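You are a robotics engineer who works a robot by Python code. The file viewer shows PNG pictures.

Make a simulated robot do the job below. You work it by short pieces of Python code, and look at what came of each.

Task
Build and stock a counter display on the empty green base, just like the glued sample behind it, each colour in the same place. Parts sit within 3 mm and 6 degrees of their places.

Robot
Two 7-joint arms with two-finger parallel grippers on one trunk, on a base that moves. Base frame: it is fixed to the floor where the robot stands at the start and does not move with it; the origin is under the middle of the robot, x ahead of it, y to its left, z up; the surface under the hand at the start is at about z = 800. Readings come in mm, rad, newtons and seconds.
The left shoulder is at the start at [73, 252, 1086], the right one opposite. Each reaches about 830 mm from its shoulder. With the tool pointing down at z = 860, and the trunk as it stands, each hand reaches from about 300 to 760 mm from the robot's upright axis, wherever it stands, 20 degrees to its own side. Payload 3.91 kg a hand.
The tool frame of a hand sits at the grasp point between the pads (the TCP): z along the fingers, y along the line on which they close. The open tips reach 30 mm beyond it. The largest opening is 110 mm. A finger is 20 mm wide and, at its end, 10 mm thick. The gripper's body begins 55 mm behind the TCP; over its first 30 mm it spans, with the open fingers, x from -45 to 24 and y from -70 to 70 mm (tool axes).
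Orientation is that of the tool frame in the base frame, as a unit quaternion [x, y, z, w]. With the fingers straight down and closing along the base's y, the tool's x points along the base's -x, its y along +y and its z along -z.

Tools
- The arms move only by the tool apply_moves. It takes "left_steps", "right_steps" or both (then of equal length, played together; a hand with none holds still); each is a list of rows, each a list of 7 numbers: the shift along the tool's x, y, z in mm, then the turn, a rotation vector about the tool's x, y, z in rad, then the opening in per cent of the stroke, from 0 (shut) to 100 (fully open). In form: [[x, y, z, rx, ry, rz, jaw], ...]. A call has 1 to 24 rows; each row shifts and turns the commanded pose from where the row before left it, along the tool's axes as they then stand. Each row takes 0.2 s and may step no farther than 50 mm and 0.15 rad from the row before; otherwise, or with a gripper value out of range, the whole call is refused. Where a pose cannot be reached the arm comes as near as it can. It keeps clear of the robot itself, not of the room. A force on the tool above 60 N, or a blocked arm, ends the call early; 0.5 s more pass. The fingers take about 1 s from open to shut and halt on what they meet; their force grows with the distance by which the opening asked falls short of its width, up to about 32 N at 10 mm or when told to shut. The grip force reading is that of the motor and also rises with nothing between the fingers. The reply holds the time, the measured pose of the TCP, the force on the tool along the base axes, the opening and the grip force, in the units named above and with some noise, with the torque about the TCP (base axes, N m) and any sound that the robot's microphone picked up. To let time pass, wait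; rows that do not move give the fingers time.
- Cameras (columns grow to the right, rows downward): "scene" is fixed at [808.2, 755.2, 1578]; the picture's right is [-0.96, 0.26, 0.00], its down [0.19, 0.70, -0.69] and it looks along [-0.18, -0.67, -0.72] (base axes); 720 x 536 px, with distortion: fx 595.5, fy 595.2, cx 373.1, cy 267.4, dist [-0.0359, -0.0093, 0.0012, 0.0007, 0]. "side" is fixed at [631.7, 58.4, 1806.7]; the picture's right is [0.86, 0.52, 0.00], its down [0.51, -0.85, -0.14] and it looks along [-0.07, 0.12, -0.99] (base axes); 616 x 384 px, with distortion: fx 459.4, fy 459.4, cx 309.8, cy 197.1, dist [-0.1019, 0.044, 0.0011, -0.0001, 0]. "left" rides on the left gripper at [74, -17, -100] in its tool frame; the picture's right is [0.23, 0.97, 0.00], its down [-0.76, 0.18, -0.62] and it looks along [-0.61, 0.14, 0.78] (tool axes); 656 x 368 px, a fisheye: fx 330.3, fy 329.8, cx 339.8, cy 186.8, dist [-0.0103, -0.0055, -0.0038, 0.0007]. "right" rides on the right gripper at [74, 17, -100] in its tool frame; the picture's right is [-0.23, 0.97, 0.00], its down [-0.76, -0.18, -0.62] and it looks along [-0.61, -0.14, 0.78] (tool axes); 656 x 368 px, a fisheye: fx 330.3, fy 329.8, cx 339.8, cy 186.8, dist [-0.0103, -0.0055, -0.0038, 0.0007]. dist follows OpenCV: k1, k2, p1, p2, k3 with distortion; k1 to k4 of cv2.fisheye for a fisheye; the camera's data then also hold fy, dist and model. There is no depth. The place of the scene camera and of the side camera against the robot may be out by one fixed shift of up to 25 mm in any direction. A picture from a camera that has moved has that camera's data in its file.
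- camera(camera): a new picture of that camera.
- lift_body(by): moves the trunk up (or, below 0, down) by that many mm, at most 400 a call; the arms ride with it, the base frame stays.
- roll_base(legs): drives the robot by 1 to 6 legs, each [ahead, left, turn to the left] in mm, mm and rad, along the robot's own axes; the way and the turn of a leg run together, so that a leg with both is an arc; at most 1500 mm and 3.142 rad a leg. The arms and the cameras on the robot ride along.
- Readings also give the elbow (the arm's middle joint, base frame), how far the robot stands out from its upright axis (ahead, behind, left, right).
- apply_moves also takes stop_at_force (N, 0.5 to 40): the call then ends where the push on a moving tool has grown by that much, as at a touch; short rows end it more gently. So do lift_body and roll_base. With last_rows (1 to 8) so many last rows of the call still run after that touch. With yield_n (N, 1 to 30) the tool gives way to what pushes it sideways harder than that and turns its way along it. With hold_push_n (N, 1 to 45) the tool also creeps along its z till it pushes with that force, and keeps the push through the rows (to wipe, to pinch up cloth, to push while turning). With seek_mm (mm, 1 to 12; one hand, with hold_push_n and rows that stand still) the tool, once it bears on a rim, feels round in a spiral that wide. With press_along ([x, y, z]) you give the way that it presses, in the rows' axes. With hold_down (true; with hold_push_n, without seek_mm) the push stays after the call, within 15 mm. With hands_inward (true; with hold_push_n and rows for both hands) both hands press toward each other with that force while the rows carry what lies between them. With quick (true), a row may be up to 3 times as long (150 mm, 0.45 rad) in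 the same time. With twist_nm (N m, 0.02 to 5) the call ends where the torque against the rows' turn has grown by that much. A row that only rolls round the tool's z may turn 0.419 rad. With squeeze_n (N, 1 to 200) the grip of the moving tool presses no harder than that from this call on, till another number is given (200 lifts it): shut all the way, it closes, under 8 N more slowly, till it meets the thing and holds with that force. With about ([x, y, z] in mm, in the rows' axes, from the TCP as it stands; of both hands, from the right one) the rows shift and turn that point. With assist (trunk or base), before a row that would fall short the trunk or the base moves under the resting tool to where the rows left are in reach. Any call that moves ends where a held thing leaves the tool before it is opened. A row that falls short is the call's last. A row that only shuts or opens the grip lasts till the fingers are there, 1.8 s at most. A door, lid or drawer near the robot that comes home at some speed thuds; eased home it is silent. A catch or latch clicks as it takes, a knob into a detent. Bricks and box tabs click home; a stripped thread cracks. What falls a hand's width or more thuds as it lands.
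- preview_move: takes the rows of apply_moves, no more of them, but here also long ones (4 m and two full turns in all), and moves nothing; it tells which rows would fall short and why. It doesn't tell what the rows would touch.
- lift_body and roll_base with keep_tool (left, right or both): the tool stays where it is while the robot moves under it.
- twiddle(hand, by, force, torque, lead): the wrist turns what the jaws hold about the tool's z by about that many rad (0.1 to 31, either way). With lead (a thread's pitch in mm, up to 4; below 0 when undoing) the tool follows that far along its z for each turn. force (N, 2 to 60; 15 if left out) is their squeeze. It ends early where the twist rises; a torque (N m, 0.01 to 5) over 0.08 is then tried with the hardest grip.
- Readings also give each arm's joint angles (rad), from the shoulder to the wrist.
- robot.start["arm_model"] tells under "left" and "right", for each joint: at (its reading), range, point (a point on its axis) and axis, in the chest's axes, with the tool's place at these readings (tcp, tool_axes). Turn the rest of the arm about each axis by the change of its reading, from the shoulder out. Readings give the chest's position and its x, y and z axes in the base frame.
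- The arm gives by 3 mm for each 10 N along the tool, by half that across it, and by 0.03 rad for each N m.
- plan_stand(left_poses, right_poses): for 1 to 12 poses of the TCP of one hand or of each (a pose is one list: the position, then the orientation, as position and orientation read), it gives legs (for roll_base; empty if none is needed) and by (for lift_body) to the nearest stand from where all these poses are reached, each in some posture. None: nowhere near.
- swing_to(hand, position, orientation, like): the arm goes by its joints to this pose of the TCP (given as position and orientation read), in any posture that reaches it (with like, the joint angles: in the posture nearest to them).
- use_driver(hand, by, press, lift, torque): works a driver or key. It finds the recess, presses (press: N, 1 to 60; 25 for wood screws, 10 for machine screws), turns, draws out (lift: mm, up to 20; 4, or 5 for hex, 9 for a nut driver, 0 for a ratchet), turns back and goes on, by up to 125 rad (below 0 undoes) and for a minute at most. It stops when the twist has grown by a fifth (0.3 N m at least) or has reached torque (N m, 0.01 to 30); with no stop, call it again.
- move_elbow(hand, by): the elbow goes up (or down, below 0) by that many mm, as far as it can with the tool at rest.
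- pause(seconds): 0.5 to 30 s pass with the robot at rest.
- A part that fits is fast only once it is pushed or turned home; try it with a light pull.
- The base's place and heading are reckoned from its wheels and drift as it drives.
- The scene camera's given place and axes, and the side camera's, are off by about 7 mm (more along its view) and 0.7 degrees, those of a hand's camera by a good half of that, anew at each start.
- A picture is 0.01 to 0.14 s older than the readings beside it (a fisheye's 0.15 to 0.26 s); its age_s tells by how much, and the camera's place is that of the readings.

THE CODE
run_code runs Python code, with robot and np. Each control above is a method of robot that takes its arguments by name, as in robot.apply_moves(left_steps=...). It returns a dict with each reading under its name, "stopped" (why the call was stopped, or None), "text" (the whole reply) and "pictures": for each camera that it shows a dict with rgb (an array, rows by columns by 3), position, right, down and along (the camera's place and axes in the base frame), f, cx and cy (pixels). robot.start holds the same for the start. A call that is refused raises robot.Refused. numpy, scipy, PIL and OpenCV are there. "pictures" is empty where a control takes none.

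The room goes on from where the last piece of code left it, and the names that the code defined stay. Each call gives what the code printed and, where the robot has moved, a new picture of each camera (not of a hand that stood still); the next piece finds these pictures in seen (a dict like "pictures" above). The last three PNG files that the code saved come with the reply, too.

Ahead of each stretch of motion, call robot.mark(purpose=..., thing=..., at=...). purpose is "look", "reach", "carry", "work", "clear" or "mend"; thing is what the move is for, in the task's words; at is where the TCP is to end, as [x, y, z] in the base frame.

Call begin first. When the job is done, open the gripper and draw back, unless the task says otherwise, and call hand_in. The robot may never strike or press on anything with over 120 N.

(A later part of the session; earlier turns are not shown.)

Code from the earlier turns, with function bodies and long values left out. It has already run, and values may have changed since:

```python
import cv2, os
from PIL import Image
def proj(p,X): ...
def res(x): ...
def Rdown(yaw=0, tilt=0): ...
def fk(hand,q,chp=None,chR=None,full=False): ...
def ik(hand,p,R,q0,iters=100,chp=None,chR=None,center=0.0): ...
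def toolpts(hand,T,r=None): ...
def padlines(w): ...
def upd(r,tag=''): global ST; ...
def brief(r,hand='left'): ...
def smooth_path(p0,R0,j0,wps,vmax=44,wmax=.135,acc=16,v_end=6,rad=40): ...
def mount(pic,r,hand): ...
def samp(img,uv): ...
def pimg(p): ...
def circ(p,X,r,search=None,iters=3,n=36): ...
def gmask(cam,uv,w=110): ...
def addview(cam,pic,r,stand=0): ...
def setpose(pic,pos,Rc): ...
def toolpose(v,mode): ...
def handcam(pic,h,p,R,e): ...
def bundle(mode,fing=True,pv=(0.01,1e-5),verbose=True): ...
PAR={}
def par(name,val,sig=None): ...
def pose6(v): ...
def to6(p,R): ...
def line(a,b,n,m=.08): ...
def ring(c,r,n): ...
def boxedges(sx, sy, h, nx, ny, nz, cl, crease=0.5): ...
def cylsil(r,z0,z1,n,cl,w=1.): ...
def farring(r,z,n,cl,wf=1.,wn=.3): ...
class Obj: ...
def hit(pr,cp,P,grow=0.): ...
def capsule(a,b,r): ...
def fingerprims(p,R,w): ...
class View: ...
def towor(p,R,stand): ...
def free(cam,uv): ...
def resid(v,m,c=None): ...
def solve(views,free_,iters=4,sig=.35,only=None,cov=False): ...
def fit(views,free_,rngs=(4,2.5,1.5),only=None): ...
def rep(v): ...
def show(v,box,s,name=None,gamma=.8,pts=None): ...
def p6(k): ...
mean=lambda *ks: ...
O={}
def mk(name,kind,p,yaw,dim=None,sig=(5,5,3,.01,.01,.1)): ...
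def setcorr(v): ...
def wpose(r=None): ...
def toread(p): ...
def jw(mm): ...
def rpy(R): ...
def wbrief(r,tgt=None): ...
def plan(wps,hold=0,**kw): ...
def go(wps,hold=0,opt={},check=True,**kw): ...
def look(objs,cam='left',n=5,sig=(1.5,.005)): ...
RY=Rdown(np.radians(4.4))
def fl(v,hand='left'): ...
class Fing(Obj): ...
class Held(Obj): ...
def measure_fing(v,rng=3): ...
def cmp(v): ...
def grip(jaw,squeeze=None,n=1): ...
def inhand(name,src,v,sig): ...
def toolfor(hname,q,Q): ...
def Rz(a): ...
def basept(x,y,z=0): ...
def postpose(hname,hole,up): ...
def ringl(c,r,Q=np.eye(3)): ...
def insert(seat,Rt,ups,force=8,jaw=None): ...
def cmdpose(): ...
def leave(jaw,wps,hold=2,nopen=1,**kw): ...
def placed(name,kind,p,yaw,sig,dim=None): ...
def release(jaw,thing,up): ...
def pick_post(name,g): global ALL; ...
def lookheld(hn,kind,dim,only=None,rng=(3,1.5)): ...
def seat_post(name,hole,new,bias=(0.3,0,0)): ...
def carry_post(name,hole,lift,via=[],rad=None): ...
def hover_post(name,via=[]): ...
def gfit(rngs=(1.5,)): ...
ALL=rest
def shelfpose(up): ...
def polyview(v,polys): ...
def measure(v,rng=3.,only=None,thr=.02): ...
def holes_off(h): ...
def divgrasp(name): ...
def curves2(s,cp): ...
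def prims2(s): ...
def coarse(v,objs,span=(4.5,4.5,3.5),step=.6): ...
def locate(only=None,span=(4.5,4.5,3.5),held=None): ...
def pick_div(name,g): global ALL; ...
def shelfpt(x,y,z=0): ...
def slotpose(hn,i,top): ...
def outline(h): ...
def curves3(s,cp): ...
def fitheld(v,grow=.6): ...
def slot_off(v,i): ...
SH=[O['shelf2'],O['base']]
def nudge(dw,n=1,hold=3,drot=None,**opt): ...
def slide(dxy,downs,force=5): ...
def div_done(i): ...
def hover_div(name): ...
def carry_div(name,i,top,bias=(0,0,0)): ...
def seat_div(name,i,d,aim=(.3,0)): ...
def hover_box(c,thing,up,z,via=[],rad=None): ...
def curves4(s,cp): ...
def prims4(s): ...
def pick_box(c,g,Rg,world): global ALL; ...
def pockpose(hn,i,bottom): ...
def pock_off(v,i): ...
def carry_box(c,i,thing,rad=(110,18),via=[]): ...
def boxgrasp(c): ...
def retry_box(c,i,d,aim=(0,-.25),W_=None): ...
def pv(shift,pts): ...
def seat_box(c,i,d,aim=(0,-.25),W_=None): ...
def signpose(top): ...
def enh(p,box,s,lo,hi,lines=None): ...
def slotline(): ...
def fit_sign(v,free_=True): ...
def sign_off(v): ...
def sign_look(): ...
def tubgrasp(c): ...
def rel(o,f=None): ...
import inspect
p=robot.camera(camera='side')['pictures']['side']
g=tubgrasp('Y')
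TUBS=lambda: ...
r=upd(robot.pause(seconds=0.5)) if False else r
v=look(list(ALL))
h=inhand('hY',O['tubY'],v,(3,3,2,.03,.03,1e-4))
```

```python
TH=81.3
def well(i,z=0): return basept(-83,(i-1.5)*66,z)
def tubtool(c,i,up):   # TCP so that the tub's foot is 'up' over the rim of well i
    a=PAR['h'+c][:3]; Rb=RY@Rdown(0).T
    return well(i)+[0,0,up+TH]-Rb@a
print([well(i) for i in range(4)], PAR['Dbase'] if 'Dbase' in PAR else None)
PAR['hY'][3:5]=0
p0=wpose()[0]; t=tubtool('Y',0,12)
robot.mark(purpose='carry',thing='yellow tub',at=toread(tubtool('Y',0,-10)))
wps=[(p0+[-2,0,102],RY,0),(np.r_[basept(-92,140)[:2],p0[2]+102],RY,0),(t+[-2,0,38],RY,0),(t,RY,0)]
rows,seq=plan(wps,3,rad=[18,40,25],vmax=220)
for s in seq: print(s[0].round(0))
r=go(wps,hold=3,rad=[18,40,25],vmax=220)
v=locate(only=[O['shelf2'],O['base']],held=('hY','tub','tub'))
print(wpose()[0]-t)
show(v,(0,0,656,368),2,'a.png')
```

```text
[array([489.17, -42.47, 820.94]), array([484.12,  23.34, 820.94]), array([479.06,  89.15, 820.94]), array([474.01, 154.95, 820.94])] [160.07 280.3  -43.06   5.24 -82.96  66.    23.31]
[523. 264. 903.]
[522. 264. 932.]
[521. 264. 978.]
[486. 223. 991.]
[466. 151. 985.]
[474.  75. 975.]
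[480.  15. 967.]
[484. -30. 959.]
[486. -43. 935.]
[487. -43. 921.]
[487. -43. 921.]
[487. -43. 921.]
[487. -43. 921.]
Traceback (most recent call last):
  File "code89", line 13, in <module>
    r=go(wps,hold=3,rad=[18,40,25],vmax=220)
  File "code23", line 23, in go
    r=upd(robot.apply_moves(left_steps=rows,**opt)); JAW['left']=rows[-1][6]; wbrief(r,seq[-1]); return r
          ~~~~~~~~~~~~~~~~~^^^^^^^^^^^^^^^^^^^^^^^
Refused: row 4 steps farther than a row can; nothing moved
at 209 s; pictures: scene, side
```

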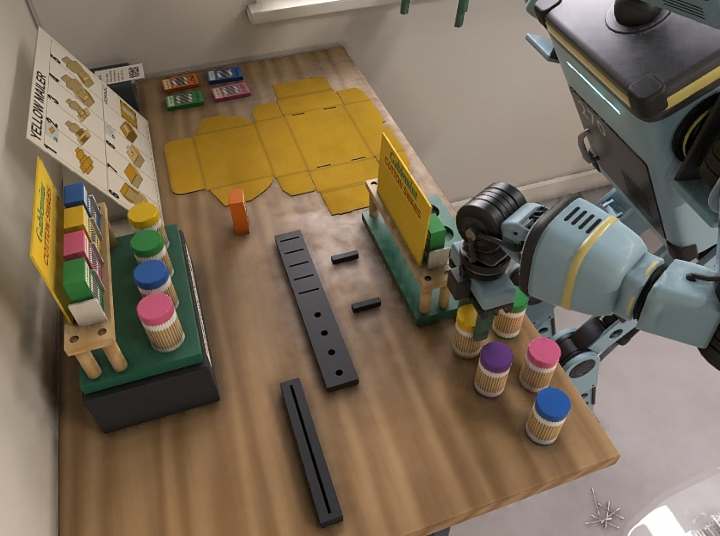

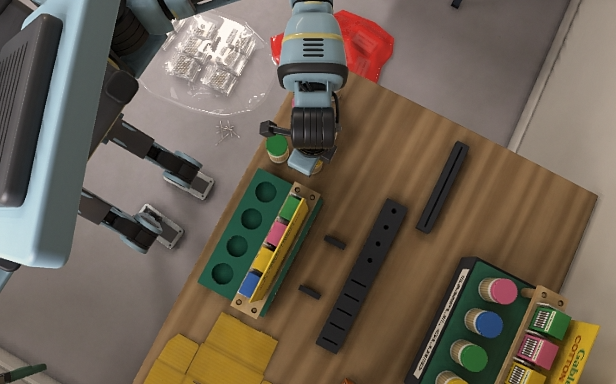

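```python
rows,seq=plan(wps,3,rad=[18,40,25])
for s,rw in zip(seq,rows): print(s[0].round(0),round(np.linalg.norm(rw[:3]),1))
```

```text
(p0, R0, j0, wps, vmax=44, wmax=0.135, acc=16, v_end=6, rad=40)
[523. 264. 902.] 12.9
[522. 264. 929.] 27.4
[521. 264. 969.] 40.0
[503. 244. 991.] 34.7
[478. 211. 991.] 41.8
[465. 172. 988.] 41.4
[468. 130. 982.] 41.8
[472.  89. 977.] 41.8
[476.  48. 971.] 41.8
[480.   6. 965.] 41.8
[484. -32. 957.] 39.8
[487. -43. 934.] 26.2
[487. -43. 921.] 12.9
[487. -43. 921.] 0.0
[487. -43. 921.] 0.0
[487. -43. 921.] 0.0
at 209 s; pictures: none, as the robot has not moved
```

```python
robot.mark(purpose='carry',thing='yellow tub',at=toread(tubtool('Y',0,-10)))
r=go(wps,hold=3,rad=[18,40,25])
v=locate(only=[O['shelf2'],O['base']],held=('hY','tub','tub'))
print(wpose()[0]-t)
show(v,(0,0,656,368),2,'a.png')
```

```text
t=212.2 W=[486.59 -42.09 917.49] rpy=[-0.14 -0.04  4.22] F=[0.4, 0.0, -0.6] M=[-0.01, 0.0, 0.01] w=44.8 g=18.7 stop=None ['left_mean force: [0.27, -0.11, -0.55]', "left joints allow a turn about the tool's z of: [4.538, -1.396]"]
   miss [-0.63  1.08 -3.28] [-0.13 -0.05 -0.18] q [2.283, 0.12, -1.693, 1.712, 1.731, -1.449, 1.639]
left_111 [487.7 -43.  917.6] | tcp [-0.04  0.68  0.49] [-0.07 -0.13  0.13] | cam [-0.31  0.06 -0.34] [-0.03 -0.17  0.06] | fk [ 0.35  1.27 -0.17] [-0.14 -0.11  0.17]
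[ 0.49  0.21 -3.13]
at 212 s; pictures: scene, left, side, a.png
```

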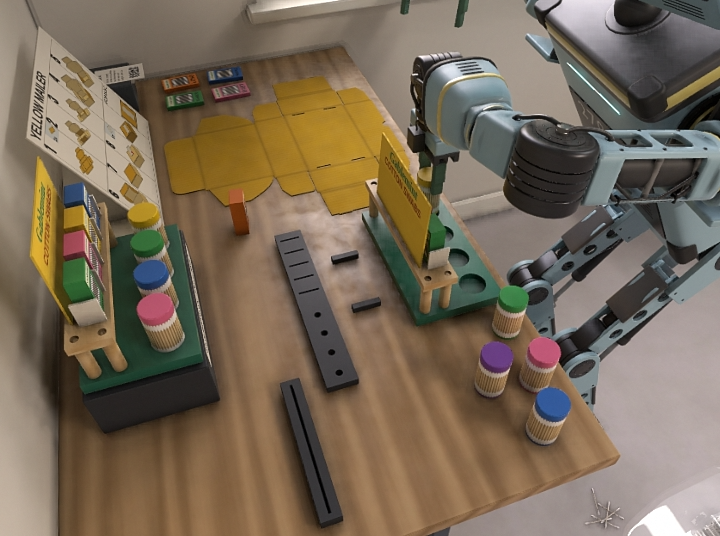

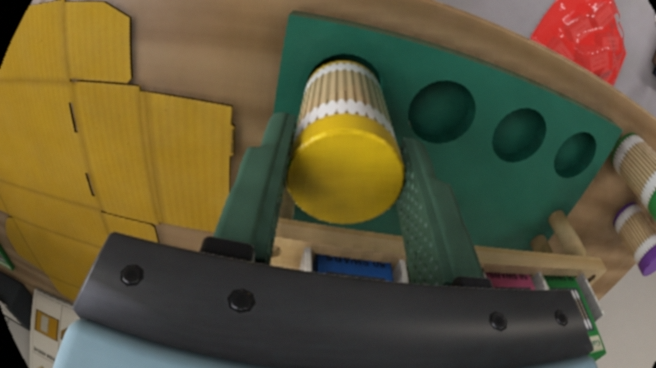

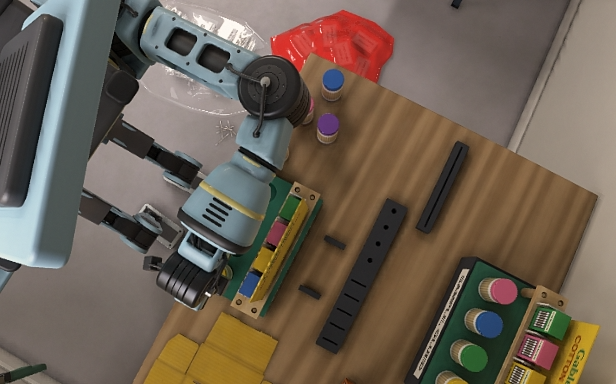

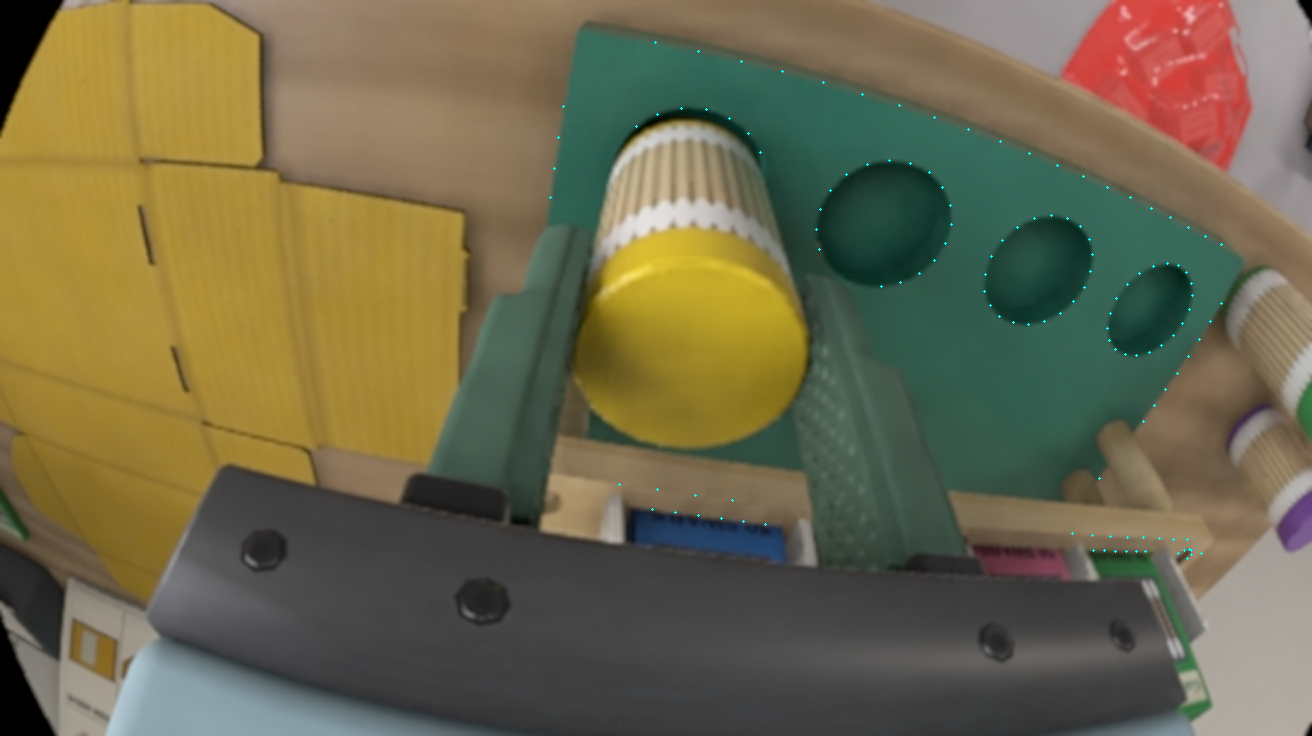

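```python
def circ(c,r,R=np.eye(3),n=40): 
    a=np.linspace(0,2*np.pi,n); return np.c_[r*np.cos(a),r*np.sin(a),0*a]@R.T+c
h=Held('hY','tub','tub',v)
v.objs=[a for a in v.objs if not isinstance(a,Held)]+[h]
old=PAR['hY'].copy()
fitheld(v); print(old,PAR['hY'],p6('hY'))
q,Q=h.frame(); foot=q-Q@[0,0,TH]; print('foot-well',foot-well(0))
PAR['hY'][:]=old
q,Q=h.frame(); foot=q-Q@[0,0,TH]; print('foot-well (upright prior)',foot-well(0))
show(v,(280,30,410,130),8,'a.png',pts=np.r_[circ(foot,22.5,Q),circ(well(0),23.3)])
print([a for a in dir(v) if not a.startswith('_')])
```

```text
[ 2.    0.55 -6.53  0.    0.   -0.08] [ 2.03  0.08 -6.12 -0.   -0.   -0.08] [ 2.03  0.08 -6.12 -0.27 -0.07 -4.34]
foot-well [ 0.87 -0.74  9.28]
foot-well (upright prior) [0.68 0.1  8.87]
['c', 'cam', 'keys', 'lin', 'meas', 'name', 'objs', 'pic', 'r', 'robprims', 'stand', 'tool', 'tp']
at 212 s; pictures: a.png
```

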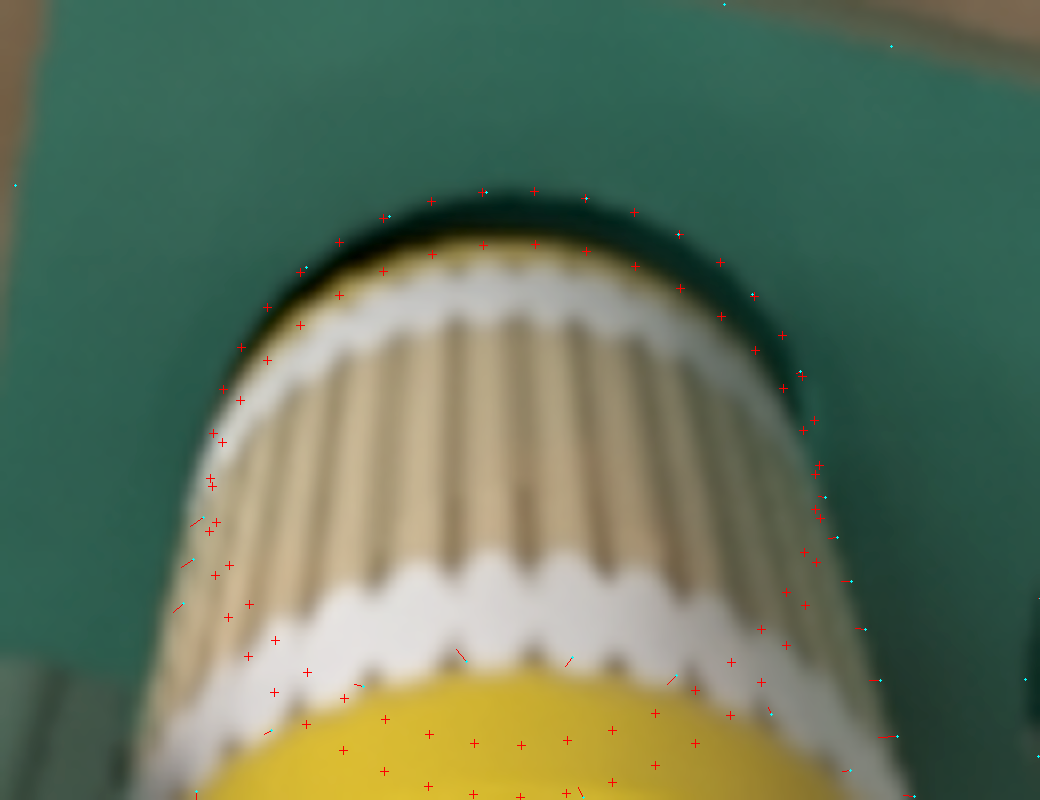

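```python
from scipy.ndimage import map_coordinates, gaussian_filter1d
from scipy.optimize import least_squares
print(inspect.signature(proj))
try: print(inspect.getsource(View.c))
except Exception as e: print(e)
c_=v.c() if callable(v.c) else v.c
print(type(c_), c_.keys() if hasattr(c_,'keys') else c_)
def arcfit(v,c,r,sign,a0=115,a1=245,rng=2.5,yaw=4.4,verbose=False):
    cam=v.c(); im=v.pic['rgbf'].mean(2)
    ang=np.radians(np.linspace(a0,a1,27)+yaw); c=np.array(c,float)
    P=lambda c,r:c+np.c_[r*np.cos(ang),r*np.sin(ang),0*ang]
    uv=proj(cam,P(c,r)); t=np.gradient(uv,axis=0); n=np.c_[t[:,1],-t[:,0]]; n/=np.linalg.norm(n,axis=1)[:,None]
    n*=np.sign(((proj(cam,P(c,r+1))-uv)*n).sum(1))[:,None]
    s=np.linspace(-rng,rng,int(rng*20)+1); E=[];W=[]
    for u,nn in zip(uv,n):
        tt=np.array([-nn[1],nn[0]])
        pr=np.mean([map_coordinates(im,(u+k*tt+s[:,None]*nn).T[::-1],order=3,mode='nearest') for k in(-1,0,1)],0)
        g_=sign*gaussian_filter1d(pr,5,order=1,mode='nearest'); i=g_.argmax(); E.append(u+s[i]*nn); W.append(max(g_[i],0)*10 if 0<i<len(s)-1 else 0)
    E=np.array(E);W=np.array(W); w=np.clip(W/max(np.median(W),1e-3),0,1)
    f=lambda x:w*((proj(cam,P(c+[x[0],x[1],0],r))-E)*n).sum(1)
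    o=least_squares(f,[0,0],loss='soft_l1',f_scale=.3)
    if verbose: print(np.round(f(o.x),1),W.round(0))
    return c+[*o.x,0],np.sqrt(np.mean(f(o.x)**2))
fc,e=arcfit(v,foot+[-.7,-.7,0],22.5,-1,verbose=True); print(fc-well(0),e)
wc,e=arcfit(v,well(0),23.3,+1,a0=120,a1=225,verbose=True); print(wc-well(0),e)
for i in (1,2):
    wc,e=arcfit(v,well(i),23.3,+1,a0=0,a1=346); print(i,wc-well(i),e)
```

```text
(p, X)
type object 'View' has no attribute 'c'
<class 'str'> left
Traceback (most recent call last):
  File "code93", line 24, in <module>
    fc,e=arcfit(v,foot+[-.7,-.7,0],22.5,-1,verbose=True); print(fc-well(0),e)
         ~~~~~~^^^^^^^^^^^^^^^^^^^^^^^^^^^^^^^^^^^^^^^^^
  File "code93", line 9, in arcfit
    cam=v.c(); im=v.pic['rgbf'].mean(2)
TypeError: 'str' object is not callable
at 212 s; pictures: none, as the robot has not moved
```

```python
print(type(v.cam), (v.cam().keys() if callable(v.cam) else v.cam))
def arcfit(v,c,r,sign,a0=115,a1=245,rng=2.5,yaw=4.4,verbose=False):
    cam=v.cam(); im=v.pic['rgbf'].mean(2)
    ang=np.radians(np.linspace(a0,a1,27)+yaw); c=np.array(c,float)
    P=lambda c,r:c+np.c_[r*np.cos(ang),r*np.sin(ang),0*ang]
    uv=proj(cam,P(c,r)); t=np.gradient(uv,axis=0); n=np.c_[t[:,1],-t[:,0]]; n/=np.linalg.norm(n,axis=1)[:,None]
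    n*=np.sign(((proj(cam,P(c,r+1))-uv)*n).sum(1))[:,None]
    s=np.linspace(-rng,rng,int(rng*20)+1); E=[];W=[]
    for u,nn in zip(uv,n):
        tt=np.array([-nn[1],nn[0]])
        pr=np.mean([map_coordinates(im,(u+k*tt+s[:,None]*nn).T[::-1],order=3,mode='nearest') for k in(-1,0,1)],0)
        g_=sign*gaussian_filter1d(pr,5,order=1,mode='nearest'); i=g_.argmax(); E.append(u+s[i]*nn); W.append(max(g_[i],0)*10 if 0<i<len(s)-1 else 0)
    E=np.array(E);W=np.array(W); w=np.clip(W/max(np.median(W),1e-3),0,1)
    f=lambda x:w*((proj(cam,P(c+[x[0],x[1],0],r))-E)*n).sum(1)
    o=least_squares(f,[0,0],loss='soft_l1',f_scale=.3)
    if verbose: print(np.round(f(o.x),1),W.round(0))
    return c+[*o.x,0],np.sqrt(np.mean(f(o.x)**2))
fc,e=arcfit(v,foot+[-.7,-.7,0],22.5,-1,verbose=True); print(fc-well(0),e)
wc,e=arcfit(v,well(0),23.3,+1,a0=120,a1=225,verbose=True); print(wc-well(0),e)
for i in (1,2):
    wc,e=arcfit(v,well(i),23.3,+1,a0=0,a1=346); print(i,wc-well(i),e)
```

```text
<class 'method'> dict_keys(['position', 'right', 'down', 'along', 'f', 'cx', 'cy', 'fy', 'dist', 'model', 'age_s', 'rgb', 'rgbf'])
[-0.3 -0.   0.1  0.   0.1  0.   0.1  0.1  0.1  0.   0.  -0.  -0.1 -0.  -0.1 -0.1 -0.  -0.1  0.  -0.  -0.   0.4 -0.2  0.3 -0.1  0.1  0.1] [10. 11. 18. 21. 19. 19. 17. 19. 19. 22. 24. 24. 28. 28. 33. 36. 39. 38. 37. 41. 38. 45. 42. 51. 46. 46. 52.]
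[ 0.84 -0.69  8.87] 0.1373761450578553
[ 0.6  0.6  0.3 -0.  -0.1  0.1  0.  -0.2 -0.2  0.1 -0.  -0.1  0.  -0.1  0.1 -0.2 -0.  -0.  -0.3 -0.2  0.1  0.1  0.1  0.1  0.2  0.1  0.1] [10.  9.  8.  8.  9. 11. 11. 12. 12. 12. 13. 13. 14. 16. 16. 16. 15. 14. 14. 14. 16. 16. 16. 17. 18. 17. 17.]
[0.25 0.1  0.  ] 0.20363993864387062
1 [0.21 0.06 0.  ] 0.2640159763085682
2 [0.21 0.04 0.  ] 0.1979539938966238
at 212 s; pictures: none, as the robot has not moved
```

```python
def tubmeas(c,i,file='a.png',dx=-.75):
    v=locate(only=[O['shelf2'],O['base']],held=('h'+c,'tub','tub'))
    h=Held('h'+c,'tub','tub',v); q,Q=h.frame(); foot=q-Q@[0,0,TH]
    fc,e=arcfit(v,foot+[0,0,0],22.5,-1,rng=3); fc2,e=arcfit(v,fc,22.5,-1,rng=2)
    print('model foot-well',foot-well(i),' edge',fc2-well(i),round(e,2))
    show(v,(280,30,410,130),8,file,pts=np.r_[circ(fc2+[dx,0,0],22.5,Q),circ(well(i),23.3)])
    return v,fc2+[dx,0,0]-well(i)
r=nudge([0.1,0.55,-6.0],n=2,hold=3)
v,e=tubmeas('Y',0); print(e)
```

```text
t=213.3 W=[488.2  -42.76 912.14] rpy=[-0.08 -0.12  4.18] F=[-0.9, -0.9, -0.9] M=[-0.01, 0.01, -0.02] w=44.8 g=18.7 stop=None ['left_mean force: [0.35, -0.26, -0.18]', "left joints allow a turn about the tool's z of: [4.538, -1.396]"]
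left_112 [488.4 -42.  911.7] | tcp [0.12 1.41 0.07] [-0.05 -0.12  0.15] | cam [0.09 2.22 0.5 ] [ 0.05 -0.19  0.1 ] | fk [0.98 1.38 0.19] [-0.11 -0.22  0.19]
model foot-well [1.33 1.06 2.95]  edge [1.56 0.26 2.95] 0.15
[0.81 0.26 2.95]
at 213 s; pictures: scene, left, side, a.png
```

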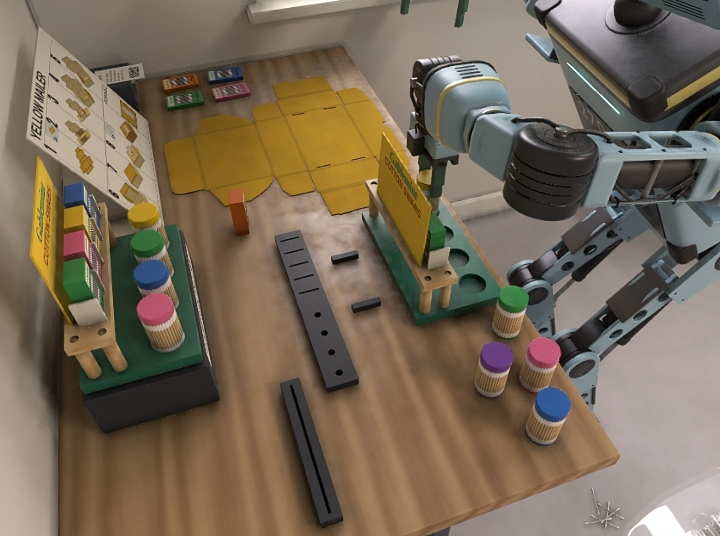

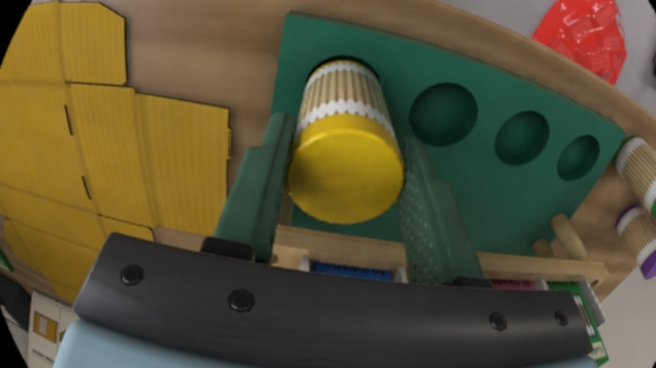

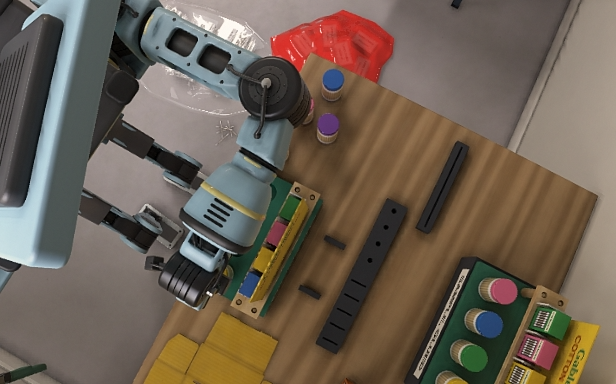

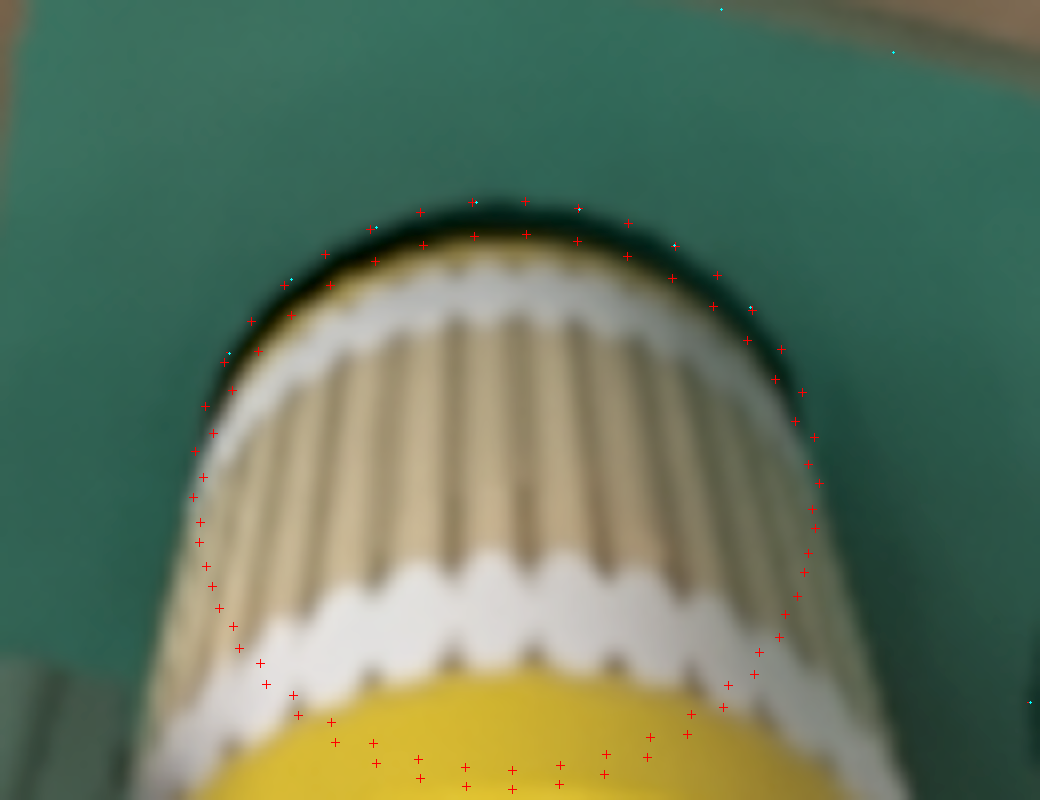

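```python
r=slide([-0.4,-0.05],[1,3,6,9,12,14,15.5],force=5)
v=locate(only=[O['shelf2'],O['base']],held=('hY','tub','tub'))
h=Held('hY','tub','tub',v); print(rel(h))
```

```text
t=215.6 W=[485.66 -41.83 898.91] rpy=[-0.06 -0.11  4.2 ] F=[0.4, -0.1, 1.5] M=[-0.01, 0.02, 0.01] w=44.8 g=18.6 stop=stopped in row 7 (left hand): the force on the tool changed by as much as was asked; the commanded pose now lies on the row's line, as far along as the tool got ["left joints allow a turn about the tool's z of: [4.538, -1.396]", "stopped in row 7 (left hand): the force on the tool changed by as much as was asked; the commanded pose now lies on the row's line, as far along as the tool got"]
left_113 [487.2 -42.1 898.8] | tcp [ 1.69  1.15 -0.08] [ 0.01 -0.02  0.04] | cam [-0.45  2.44 -1.65] [ 0.04  0.04 -0.09] | fk [ 0.81  1.67 -0.3 ] [ 0.02 -0.04  0.15]
[-82.9  -97.94  71.3    0.01  -0.02  -4.64]
at 216 s; pictures: scene, left, side
```

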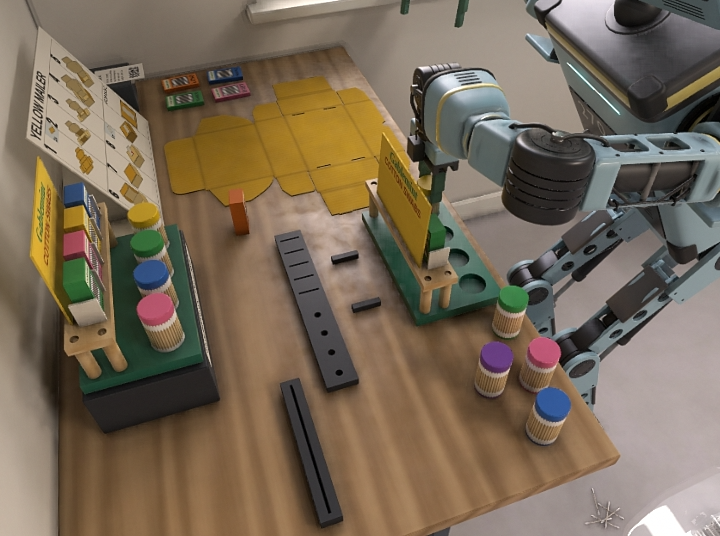

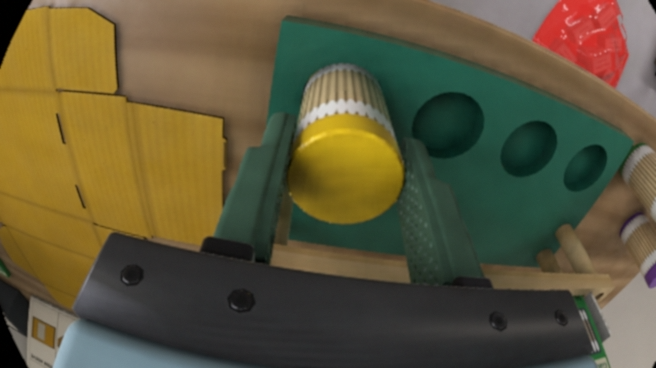

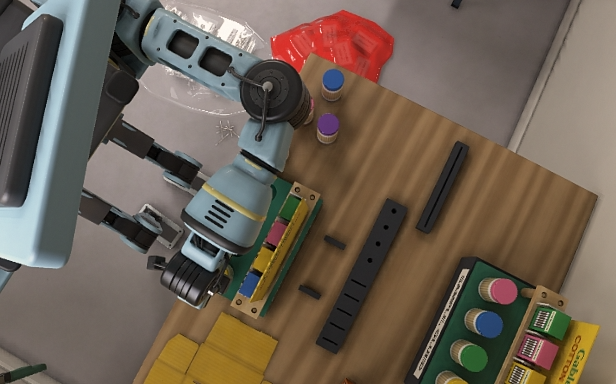

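```python
def placed(c,i):
    o=O['tub'+c]; PAR['tub'+c][:]=np.r_[well(i,71.35),0,0,0]; ALL.append(o)
placed('Y',0)
print(fingerprims(np.zeros(3),np.eye(3),45))
r=release(jw(53),'yellow tub',50)
p0=wpose()[0]; g=tubgrasp('G')
robot.mark(purpose='reach',thing='green tub',at=toread(g))
wps=[(p0+[0,0,52],RY,jw(54)),(np.r_[g[:2]+[4,-25],955],RY,jw(57)),(g+[0,0,42],RY,jw(57))]
rows,seq=plan(wps,3,rad=[18,25])
for s in seq: print(s[0].round(0),end=' ')
r=go(wps,hold=3,rad=[18,25])
LEFT=['G','V','P','B']
v=locate(only=[O['tub'+c] for c in LEFT]+SH)
print(wpose()[0]-g)
show(v,(0,0,656,368),2,'a.png')
```

```text
[('b', array([ 0. , 27.5, 13. ]), array([[1., 0., 0.],
       [0., 1., 0.],
       [0., 0., 1.]]), array([10.5,  5.5, 17. ])), ('b', array([  3. ,  29.5, -28. ]), array([[1., 0., 0.],
       [0., 1., 0.],
       [0., 0., 1.]]), array([14. ,  7.5, 30. ])), ('b', array([  3. ,  30.5, -52. ]), array([[1., 0., 0.],
       [0., 1., 0.],
       [0., 0., 1.]]), array([18., 11., 12.])), ('b', array([  0. , -27.5,  13. ]), array([[1., 0., 0.],
       [0., 1., 0.],
       [0., 0., 1.]]), array([10.5,  5.5, 17. ])), ('b', array([  3. , -29.5, -28. ]), array([[1., 0., 0.],
       [0., 1., 0.],
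       [0., 0., 1.]]), array([14. ,  7.5, 30. ])), ('b', array([  3. , -30.5, -52. ]), array([[1., 0., 0.],
       [0., 1., 0.],
       [0., 0., 1.]]), array([18., 11., 12.]))]
t=216.1 W=[489.93 -42.18 898.87] rpy=[ 0.01 -0.14  4.66] F=[-0.7, 0.0, 0.1] M=[0.0, 0.0, -0.01] w=52.6 g=0.0 stop=None ['left_mean force: [0.35, -0.45, 0.25]', "left joints allow a turn about the tool's z of: [4.538, -1.396]"]
[490. -42. 913.] [490. -41. 942.] [484.  -2. 951.] [478.  41. 952.] [472.  84. 953.] [466. 127. 954.] [460. 170. 954.] [454. 212. 953.] [451. 237. 939.] [449. 246. 929.] [449. 246. 929.] [449. 246. 929.] [449. 246. 929.] t=218.8 W=[451.24 246.32 928.77] rpy=[ 0.01 -0.02  3.98] F=[0.2, -0.2, -0.1] M=[-0.01, -0.03, -0.03] w=56.9 g=0.1 stop=None ['left_mean force: [0.01, 0.46, -0.19]', "left joints allow a turn about the tool's z of: [4.189, -1.745]"]
   miss [ 2.13 -0.11 -0.23] [ 0.01 -0.02 -0.42] q [2.325, 1.044, -1.691, 2.278, 1.696, -1.553, 1.293]
left_114 [448.6 245.6 929.3] | tcp [-0.97  0.42  0.43] [-0.01 -0.2   0.24] | cam [-1.14  2.3  -1.05] [ 0.03 -0.2   0.12] | fk [-0.74  2.15 -0.72] [-0.11 -0.17  0.21]
[-0.53 -0.84 42.28]
at 219 s; pictures: scene, left, side, a.png
```

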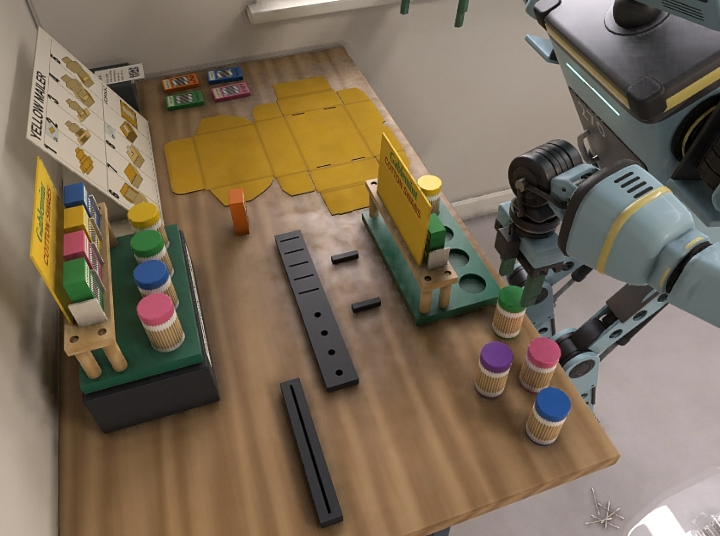

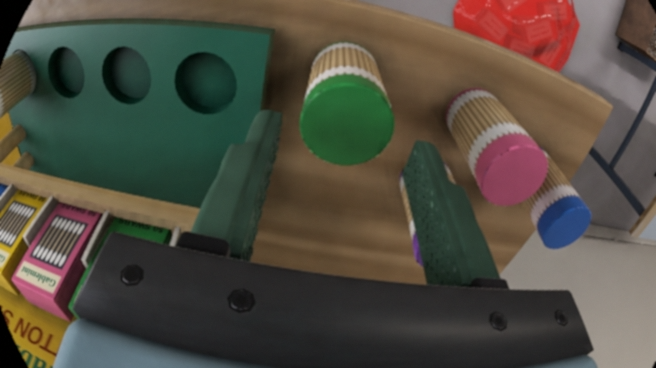

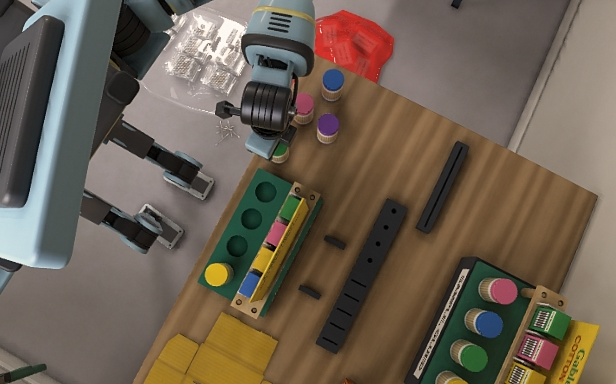

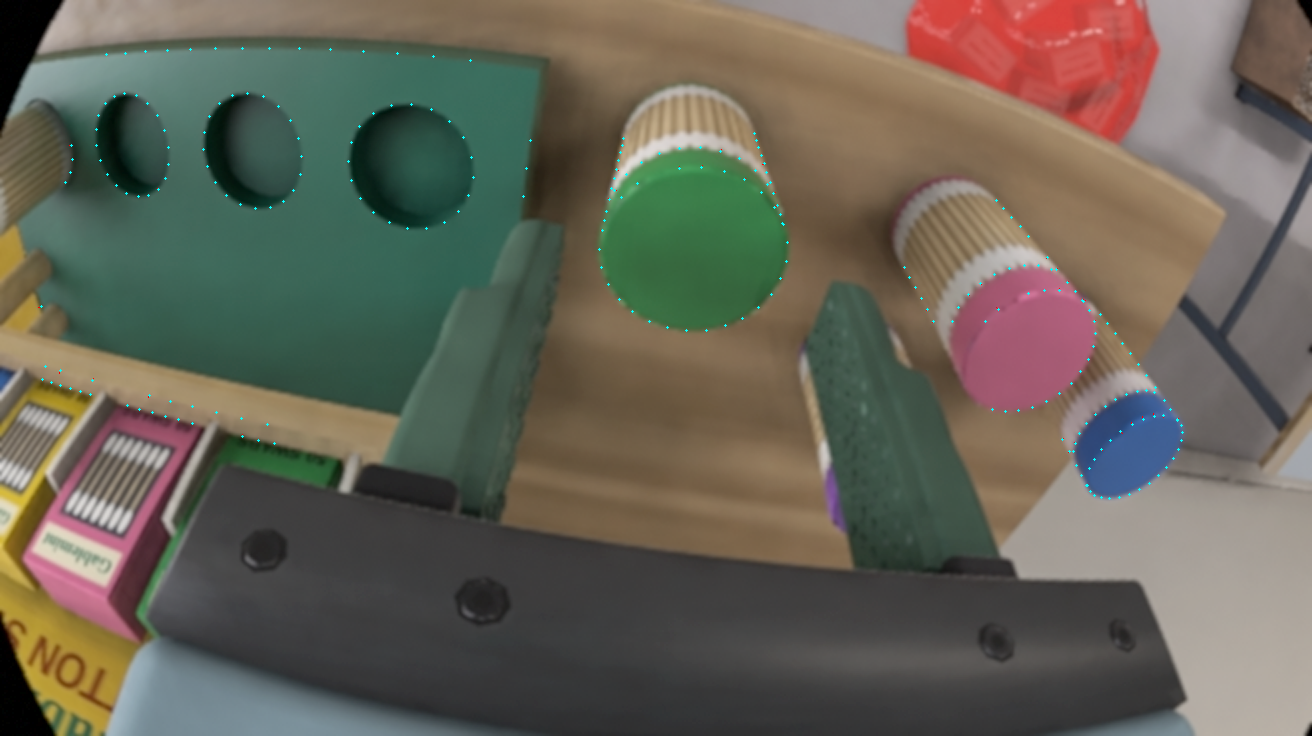

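```python
def tubpick(c):
    g=tubgrasp(c)+[0,0,1]
    r=go([(g,RY,jw(57))],hold=0)
    r=grip(0,squeeze=20)
    LEFT.remove(c); ALL[:]=[a for a in ALL if a is not O['tub'+c]]
    v=locate(only=[O['tub'+k] for k in LEFT]+SH)
    h=inhand('h'+c,O['tub'+c],v,(3,3,2,.01,.01,1e-4)); v.objs.append(h); old=PAR['h'+c].copy()
    fitheld(v); print('prior',old,'fit',p6('h'+c))
    show(v,(0,0,656,368),2,'a.png'); return v
v=tubpick('G')
```

```text
t=219.9 W=[448.38 246.58 888.68] rpy=[0.33 0.25 4.75] F=[0.0, -0.1, 0.3] M=[0.01, -0.03, -0.03] w=56.9 g=0.0 stop=None ["left joints allow a turn about the tool's z of: [4.189, -1.571]"]
   miss [-0.73  0.16  0.68] [0.31 0.28 0.35] q [2.264, 1.04, -1.768, 2.279, 1.597, -1.482, 1.306]
t=220.7 W=[448.38 246.58 888.68] rpy=[0.33 0.25 4.75] F=[0.5, 1.0, -0.3] M=[0.01, -0.01, 0.0] w=44.8 g=18.3 stop=None ['left_mean force: [-0.39, 0.1, 0.02]', "left joints allow a turn about the tool's z of: [4.189, -1.571]"]
left_115 [448.3 246.9 887.9] | tcp [-1.09  0.73 -0.38] [-0.04 -0.14  0.14] | cam [-0.95  2.11 -0.47] [-0.01 -0.08  0.12] | fk [-1.09  2.45 -0.72] [-0.07 -0.18  0.15]
prior [ 0.84 -0.56 -5.46 -0.01 -0.01 -0.08] fit [ 0.67  0.05 -5.57 -0.45 -0.39 -4.66]
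at 221 s; pictures: scene, left, side, a.png
```

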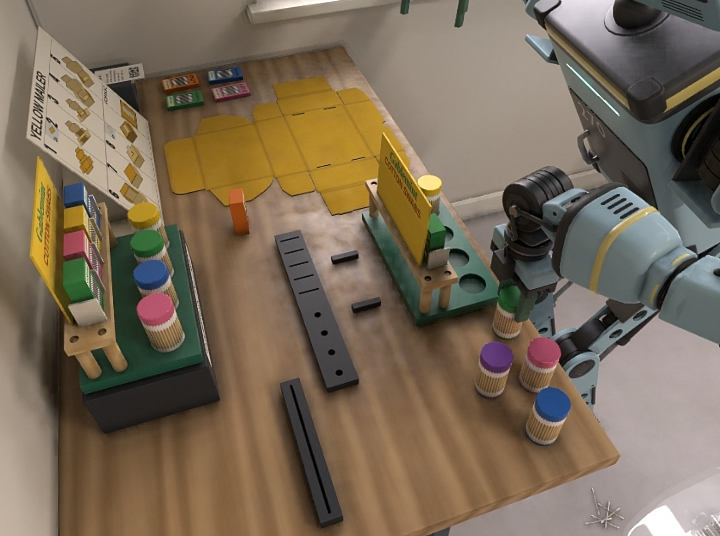

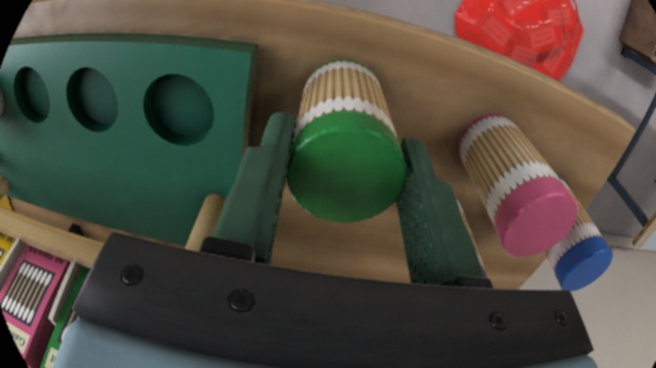

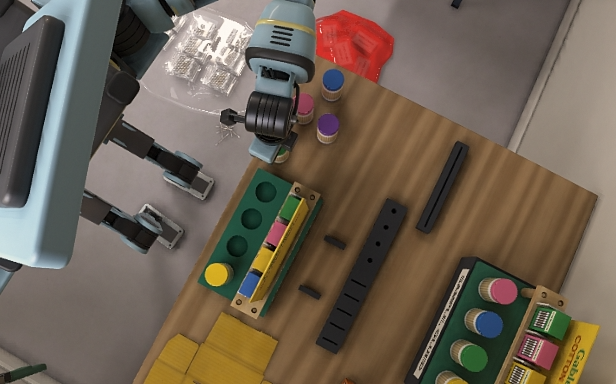

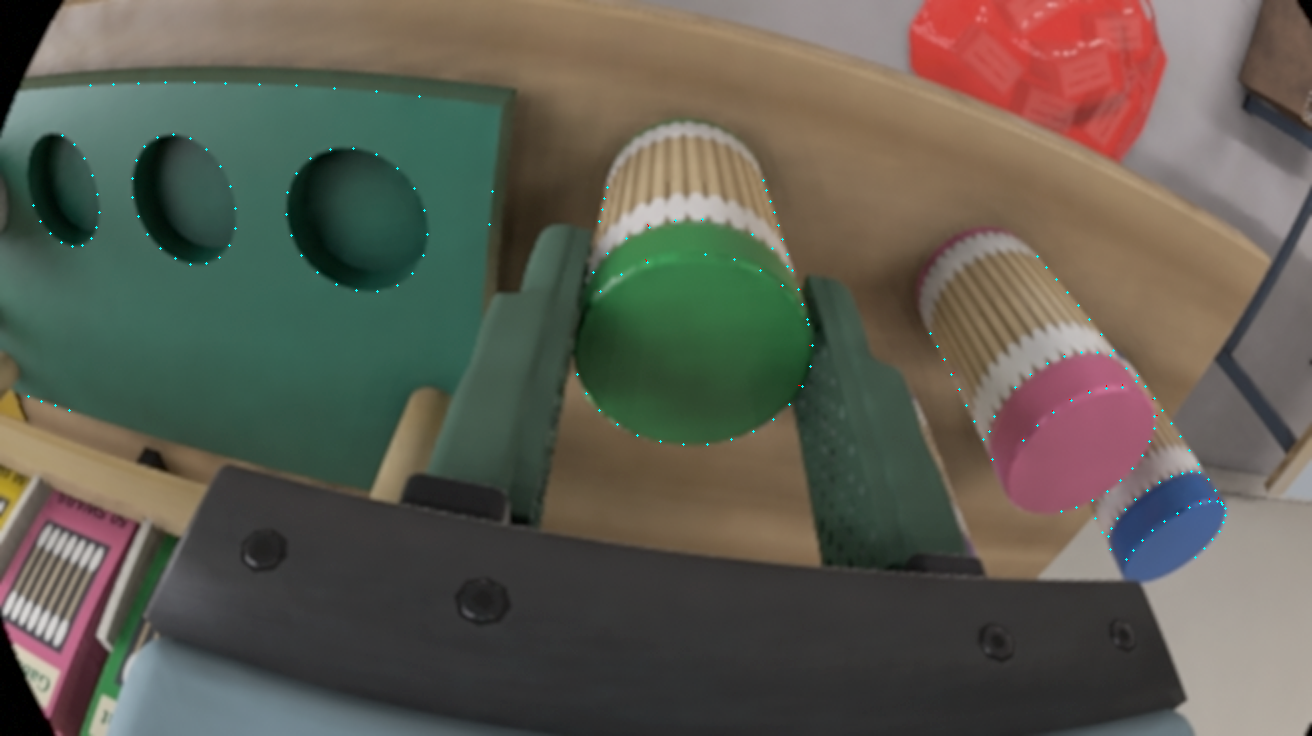

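```python
def tubtool(c,i,up):
    a,A=pose6(PAR['h'+c]); Rb=RY@Rdown(0).T
    return well(i)+[0,0,up]-Rb@(a-A@[0,0,TH])
PAR['hG'][3:5]=np.radians([-.27,-.15])
p0=wpose()[0]; t=tubtool('G',1,12)
robot.mark(purpose='carry',thing='green tub',at=toread(tubtool('G',1,-10)))
wps=[(p0+[0,0,58],RY,0),(t+[-1,4,26],RY,0),(t,RY,0)]
rows,seq=plan(wps,3,rad=[22,20])
for s in seq: print(s[0].round(0),end=' ')
r=go(wps,hold=3,rad=[22,20])
v,e=tubmeas('G',1); print(e)
```

```text
[448. 247. 901.] [448. 247. 929.] [453. 215. 946.] [460. 173. 946.] [466. 131. 946.] [473.  89. 946.] [479.  49. 946.] [483.  26. 933.] [483.  24. 920.] [483.  24. 920.] [483.  24. 920.] [483.  24. 920.] t=223.2 W=[481.67  23.08 919.77] rpy=[-0.28 -0.13  4.08] F=[-0.2, -0.6, -0.7] M=[0.0, -0.02, -0.03] w=44.8 g=19.0 stop=None ['left_mean force: [-0.08, -0.63, -0.76]', "left joints allow a turn about the tool's z of: [4.538, -1.396]"]
   miss [-1.54 -0.52 -0.04] [-0.27 -0.15 -0.32] q [2.293, 0.326, -1.679, 1.899, 1.721, -1.464, 1.621]
left_116 [482.6  24.3 921.1] | tcp [-0.16  1.92  0.96] [-0.09 -0.07  0.17] | cam [-1.48  2.02  0.24] [ 0.1  -0.17  0.1 ] | fk [-0.13  1.12  0.58] [-0.02 -0.17  0.23]
model foot-well [-0.49  0.18 13.3 ]  edge [ 0.46  0.21 13.3 ] 0.35
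[-0.29  0.21 13.3 ]
at 223 s; pictures: scene, left, side, a.png
```

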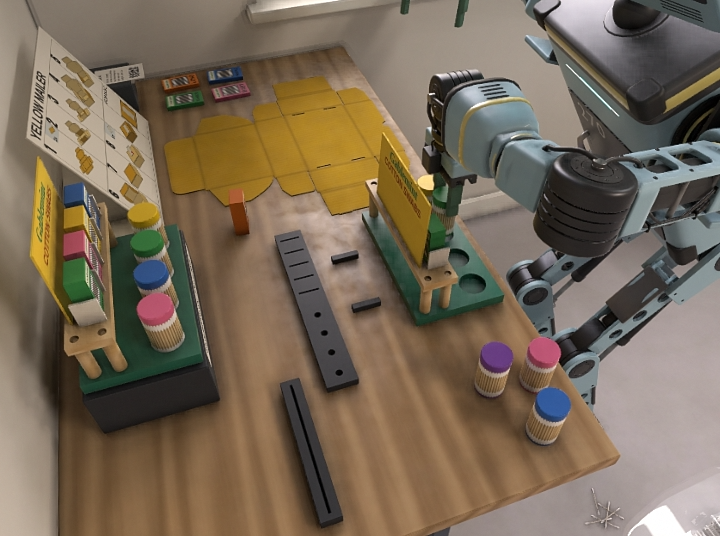

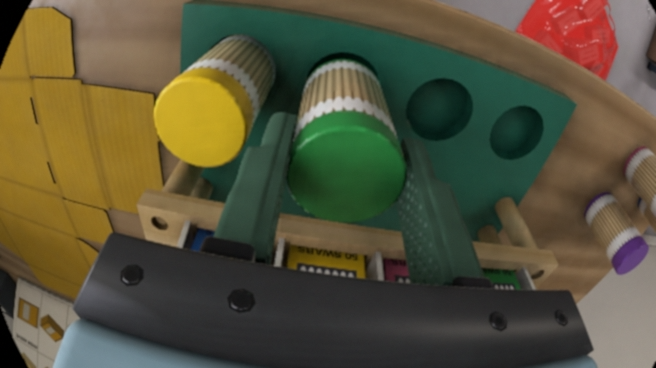

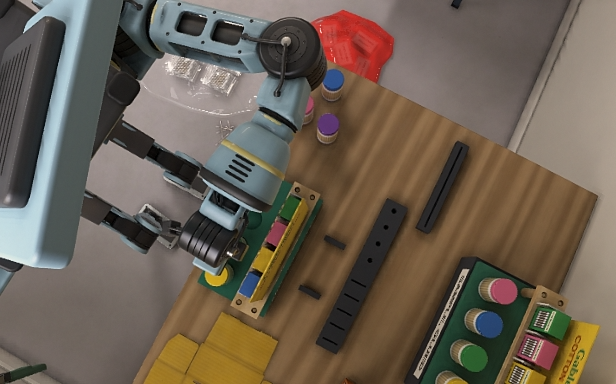

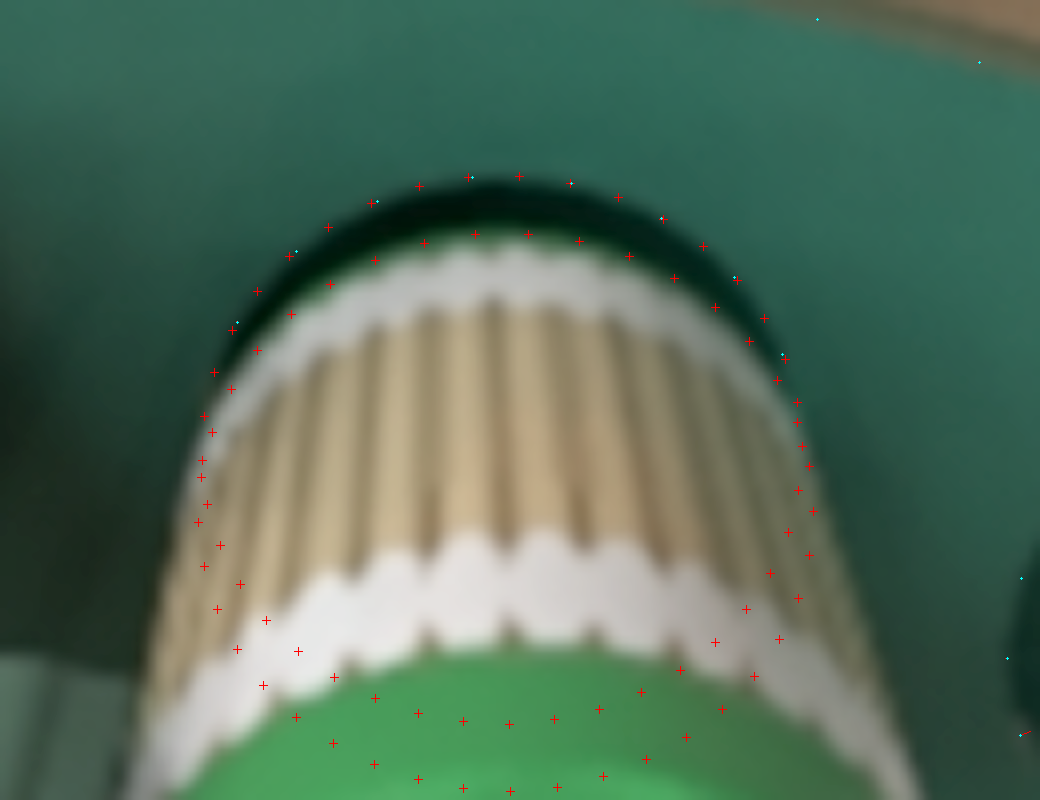

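```python
r=nudge([0.4,-0.1,-10.3],n=2,hold=3)
v,e=tubmeas('G',1,dx=-1.2); print(e)
```

```text
t=224.3 W=[482.5   24.87 911.51] rpy=[-0.32 -0.06  4.11] F=[-0.9, -0.8, -1.4] M=[0.01, 0.03, -0.01] w=44.8 g=18.5 stop=None ['left_mean force: [0.22, -0.18, 0.14]', "left joints allow a turn about the tool's z of: [4.538, -1.396]"]
left_117 [483.3  24.1 910.4] | tcp [ 0.63  1.1  -0.11] [-0.06 -0.09  0.12] | cam [-0.52  2.36 -0.36] [ 0.05 -0.19  0.15] | fk [0.56 0.47 1.34] [-0.09 -0.22  0.14]
model foot-well [0.22 0.   2.63]  edge [1.15 0.08 2.63] 0.35
[-0.05  0.08  2.63]
at 224 s; pictures: scene, left, side, a.png
```

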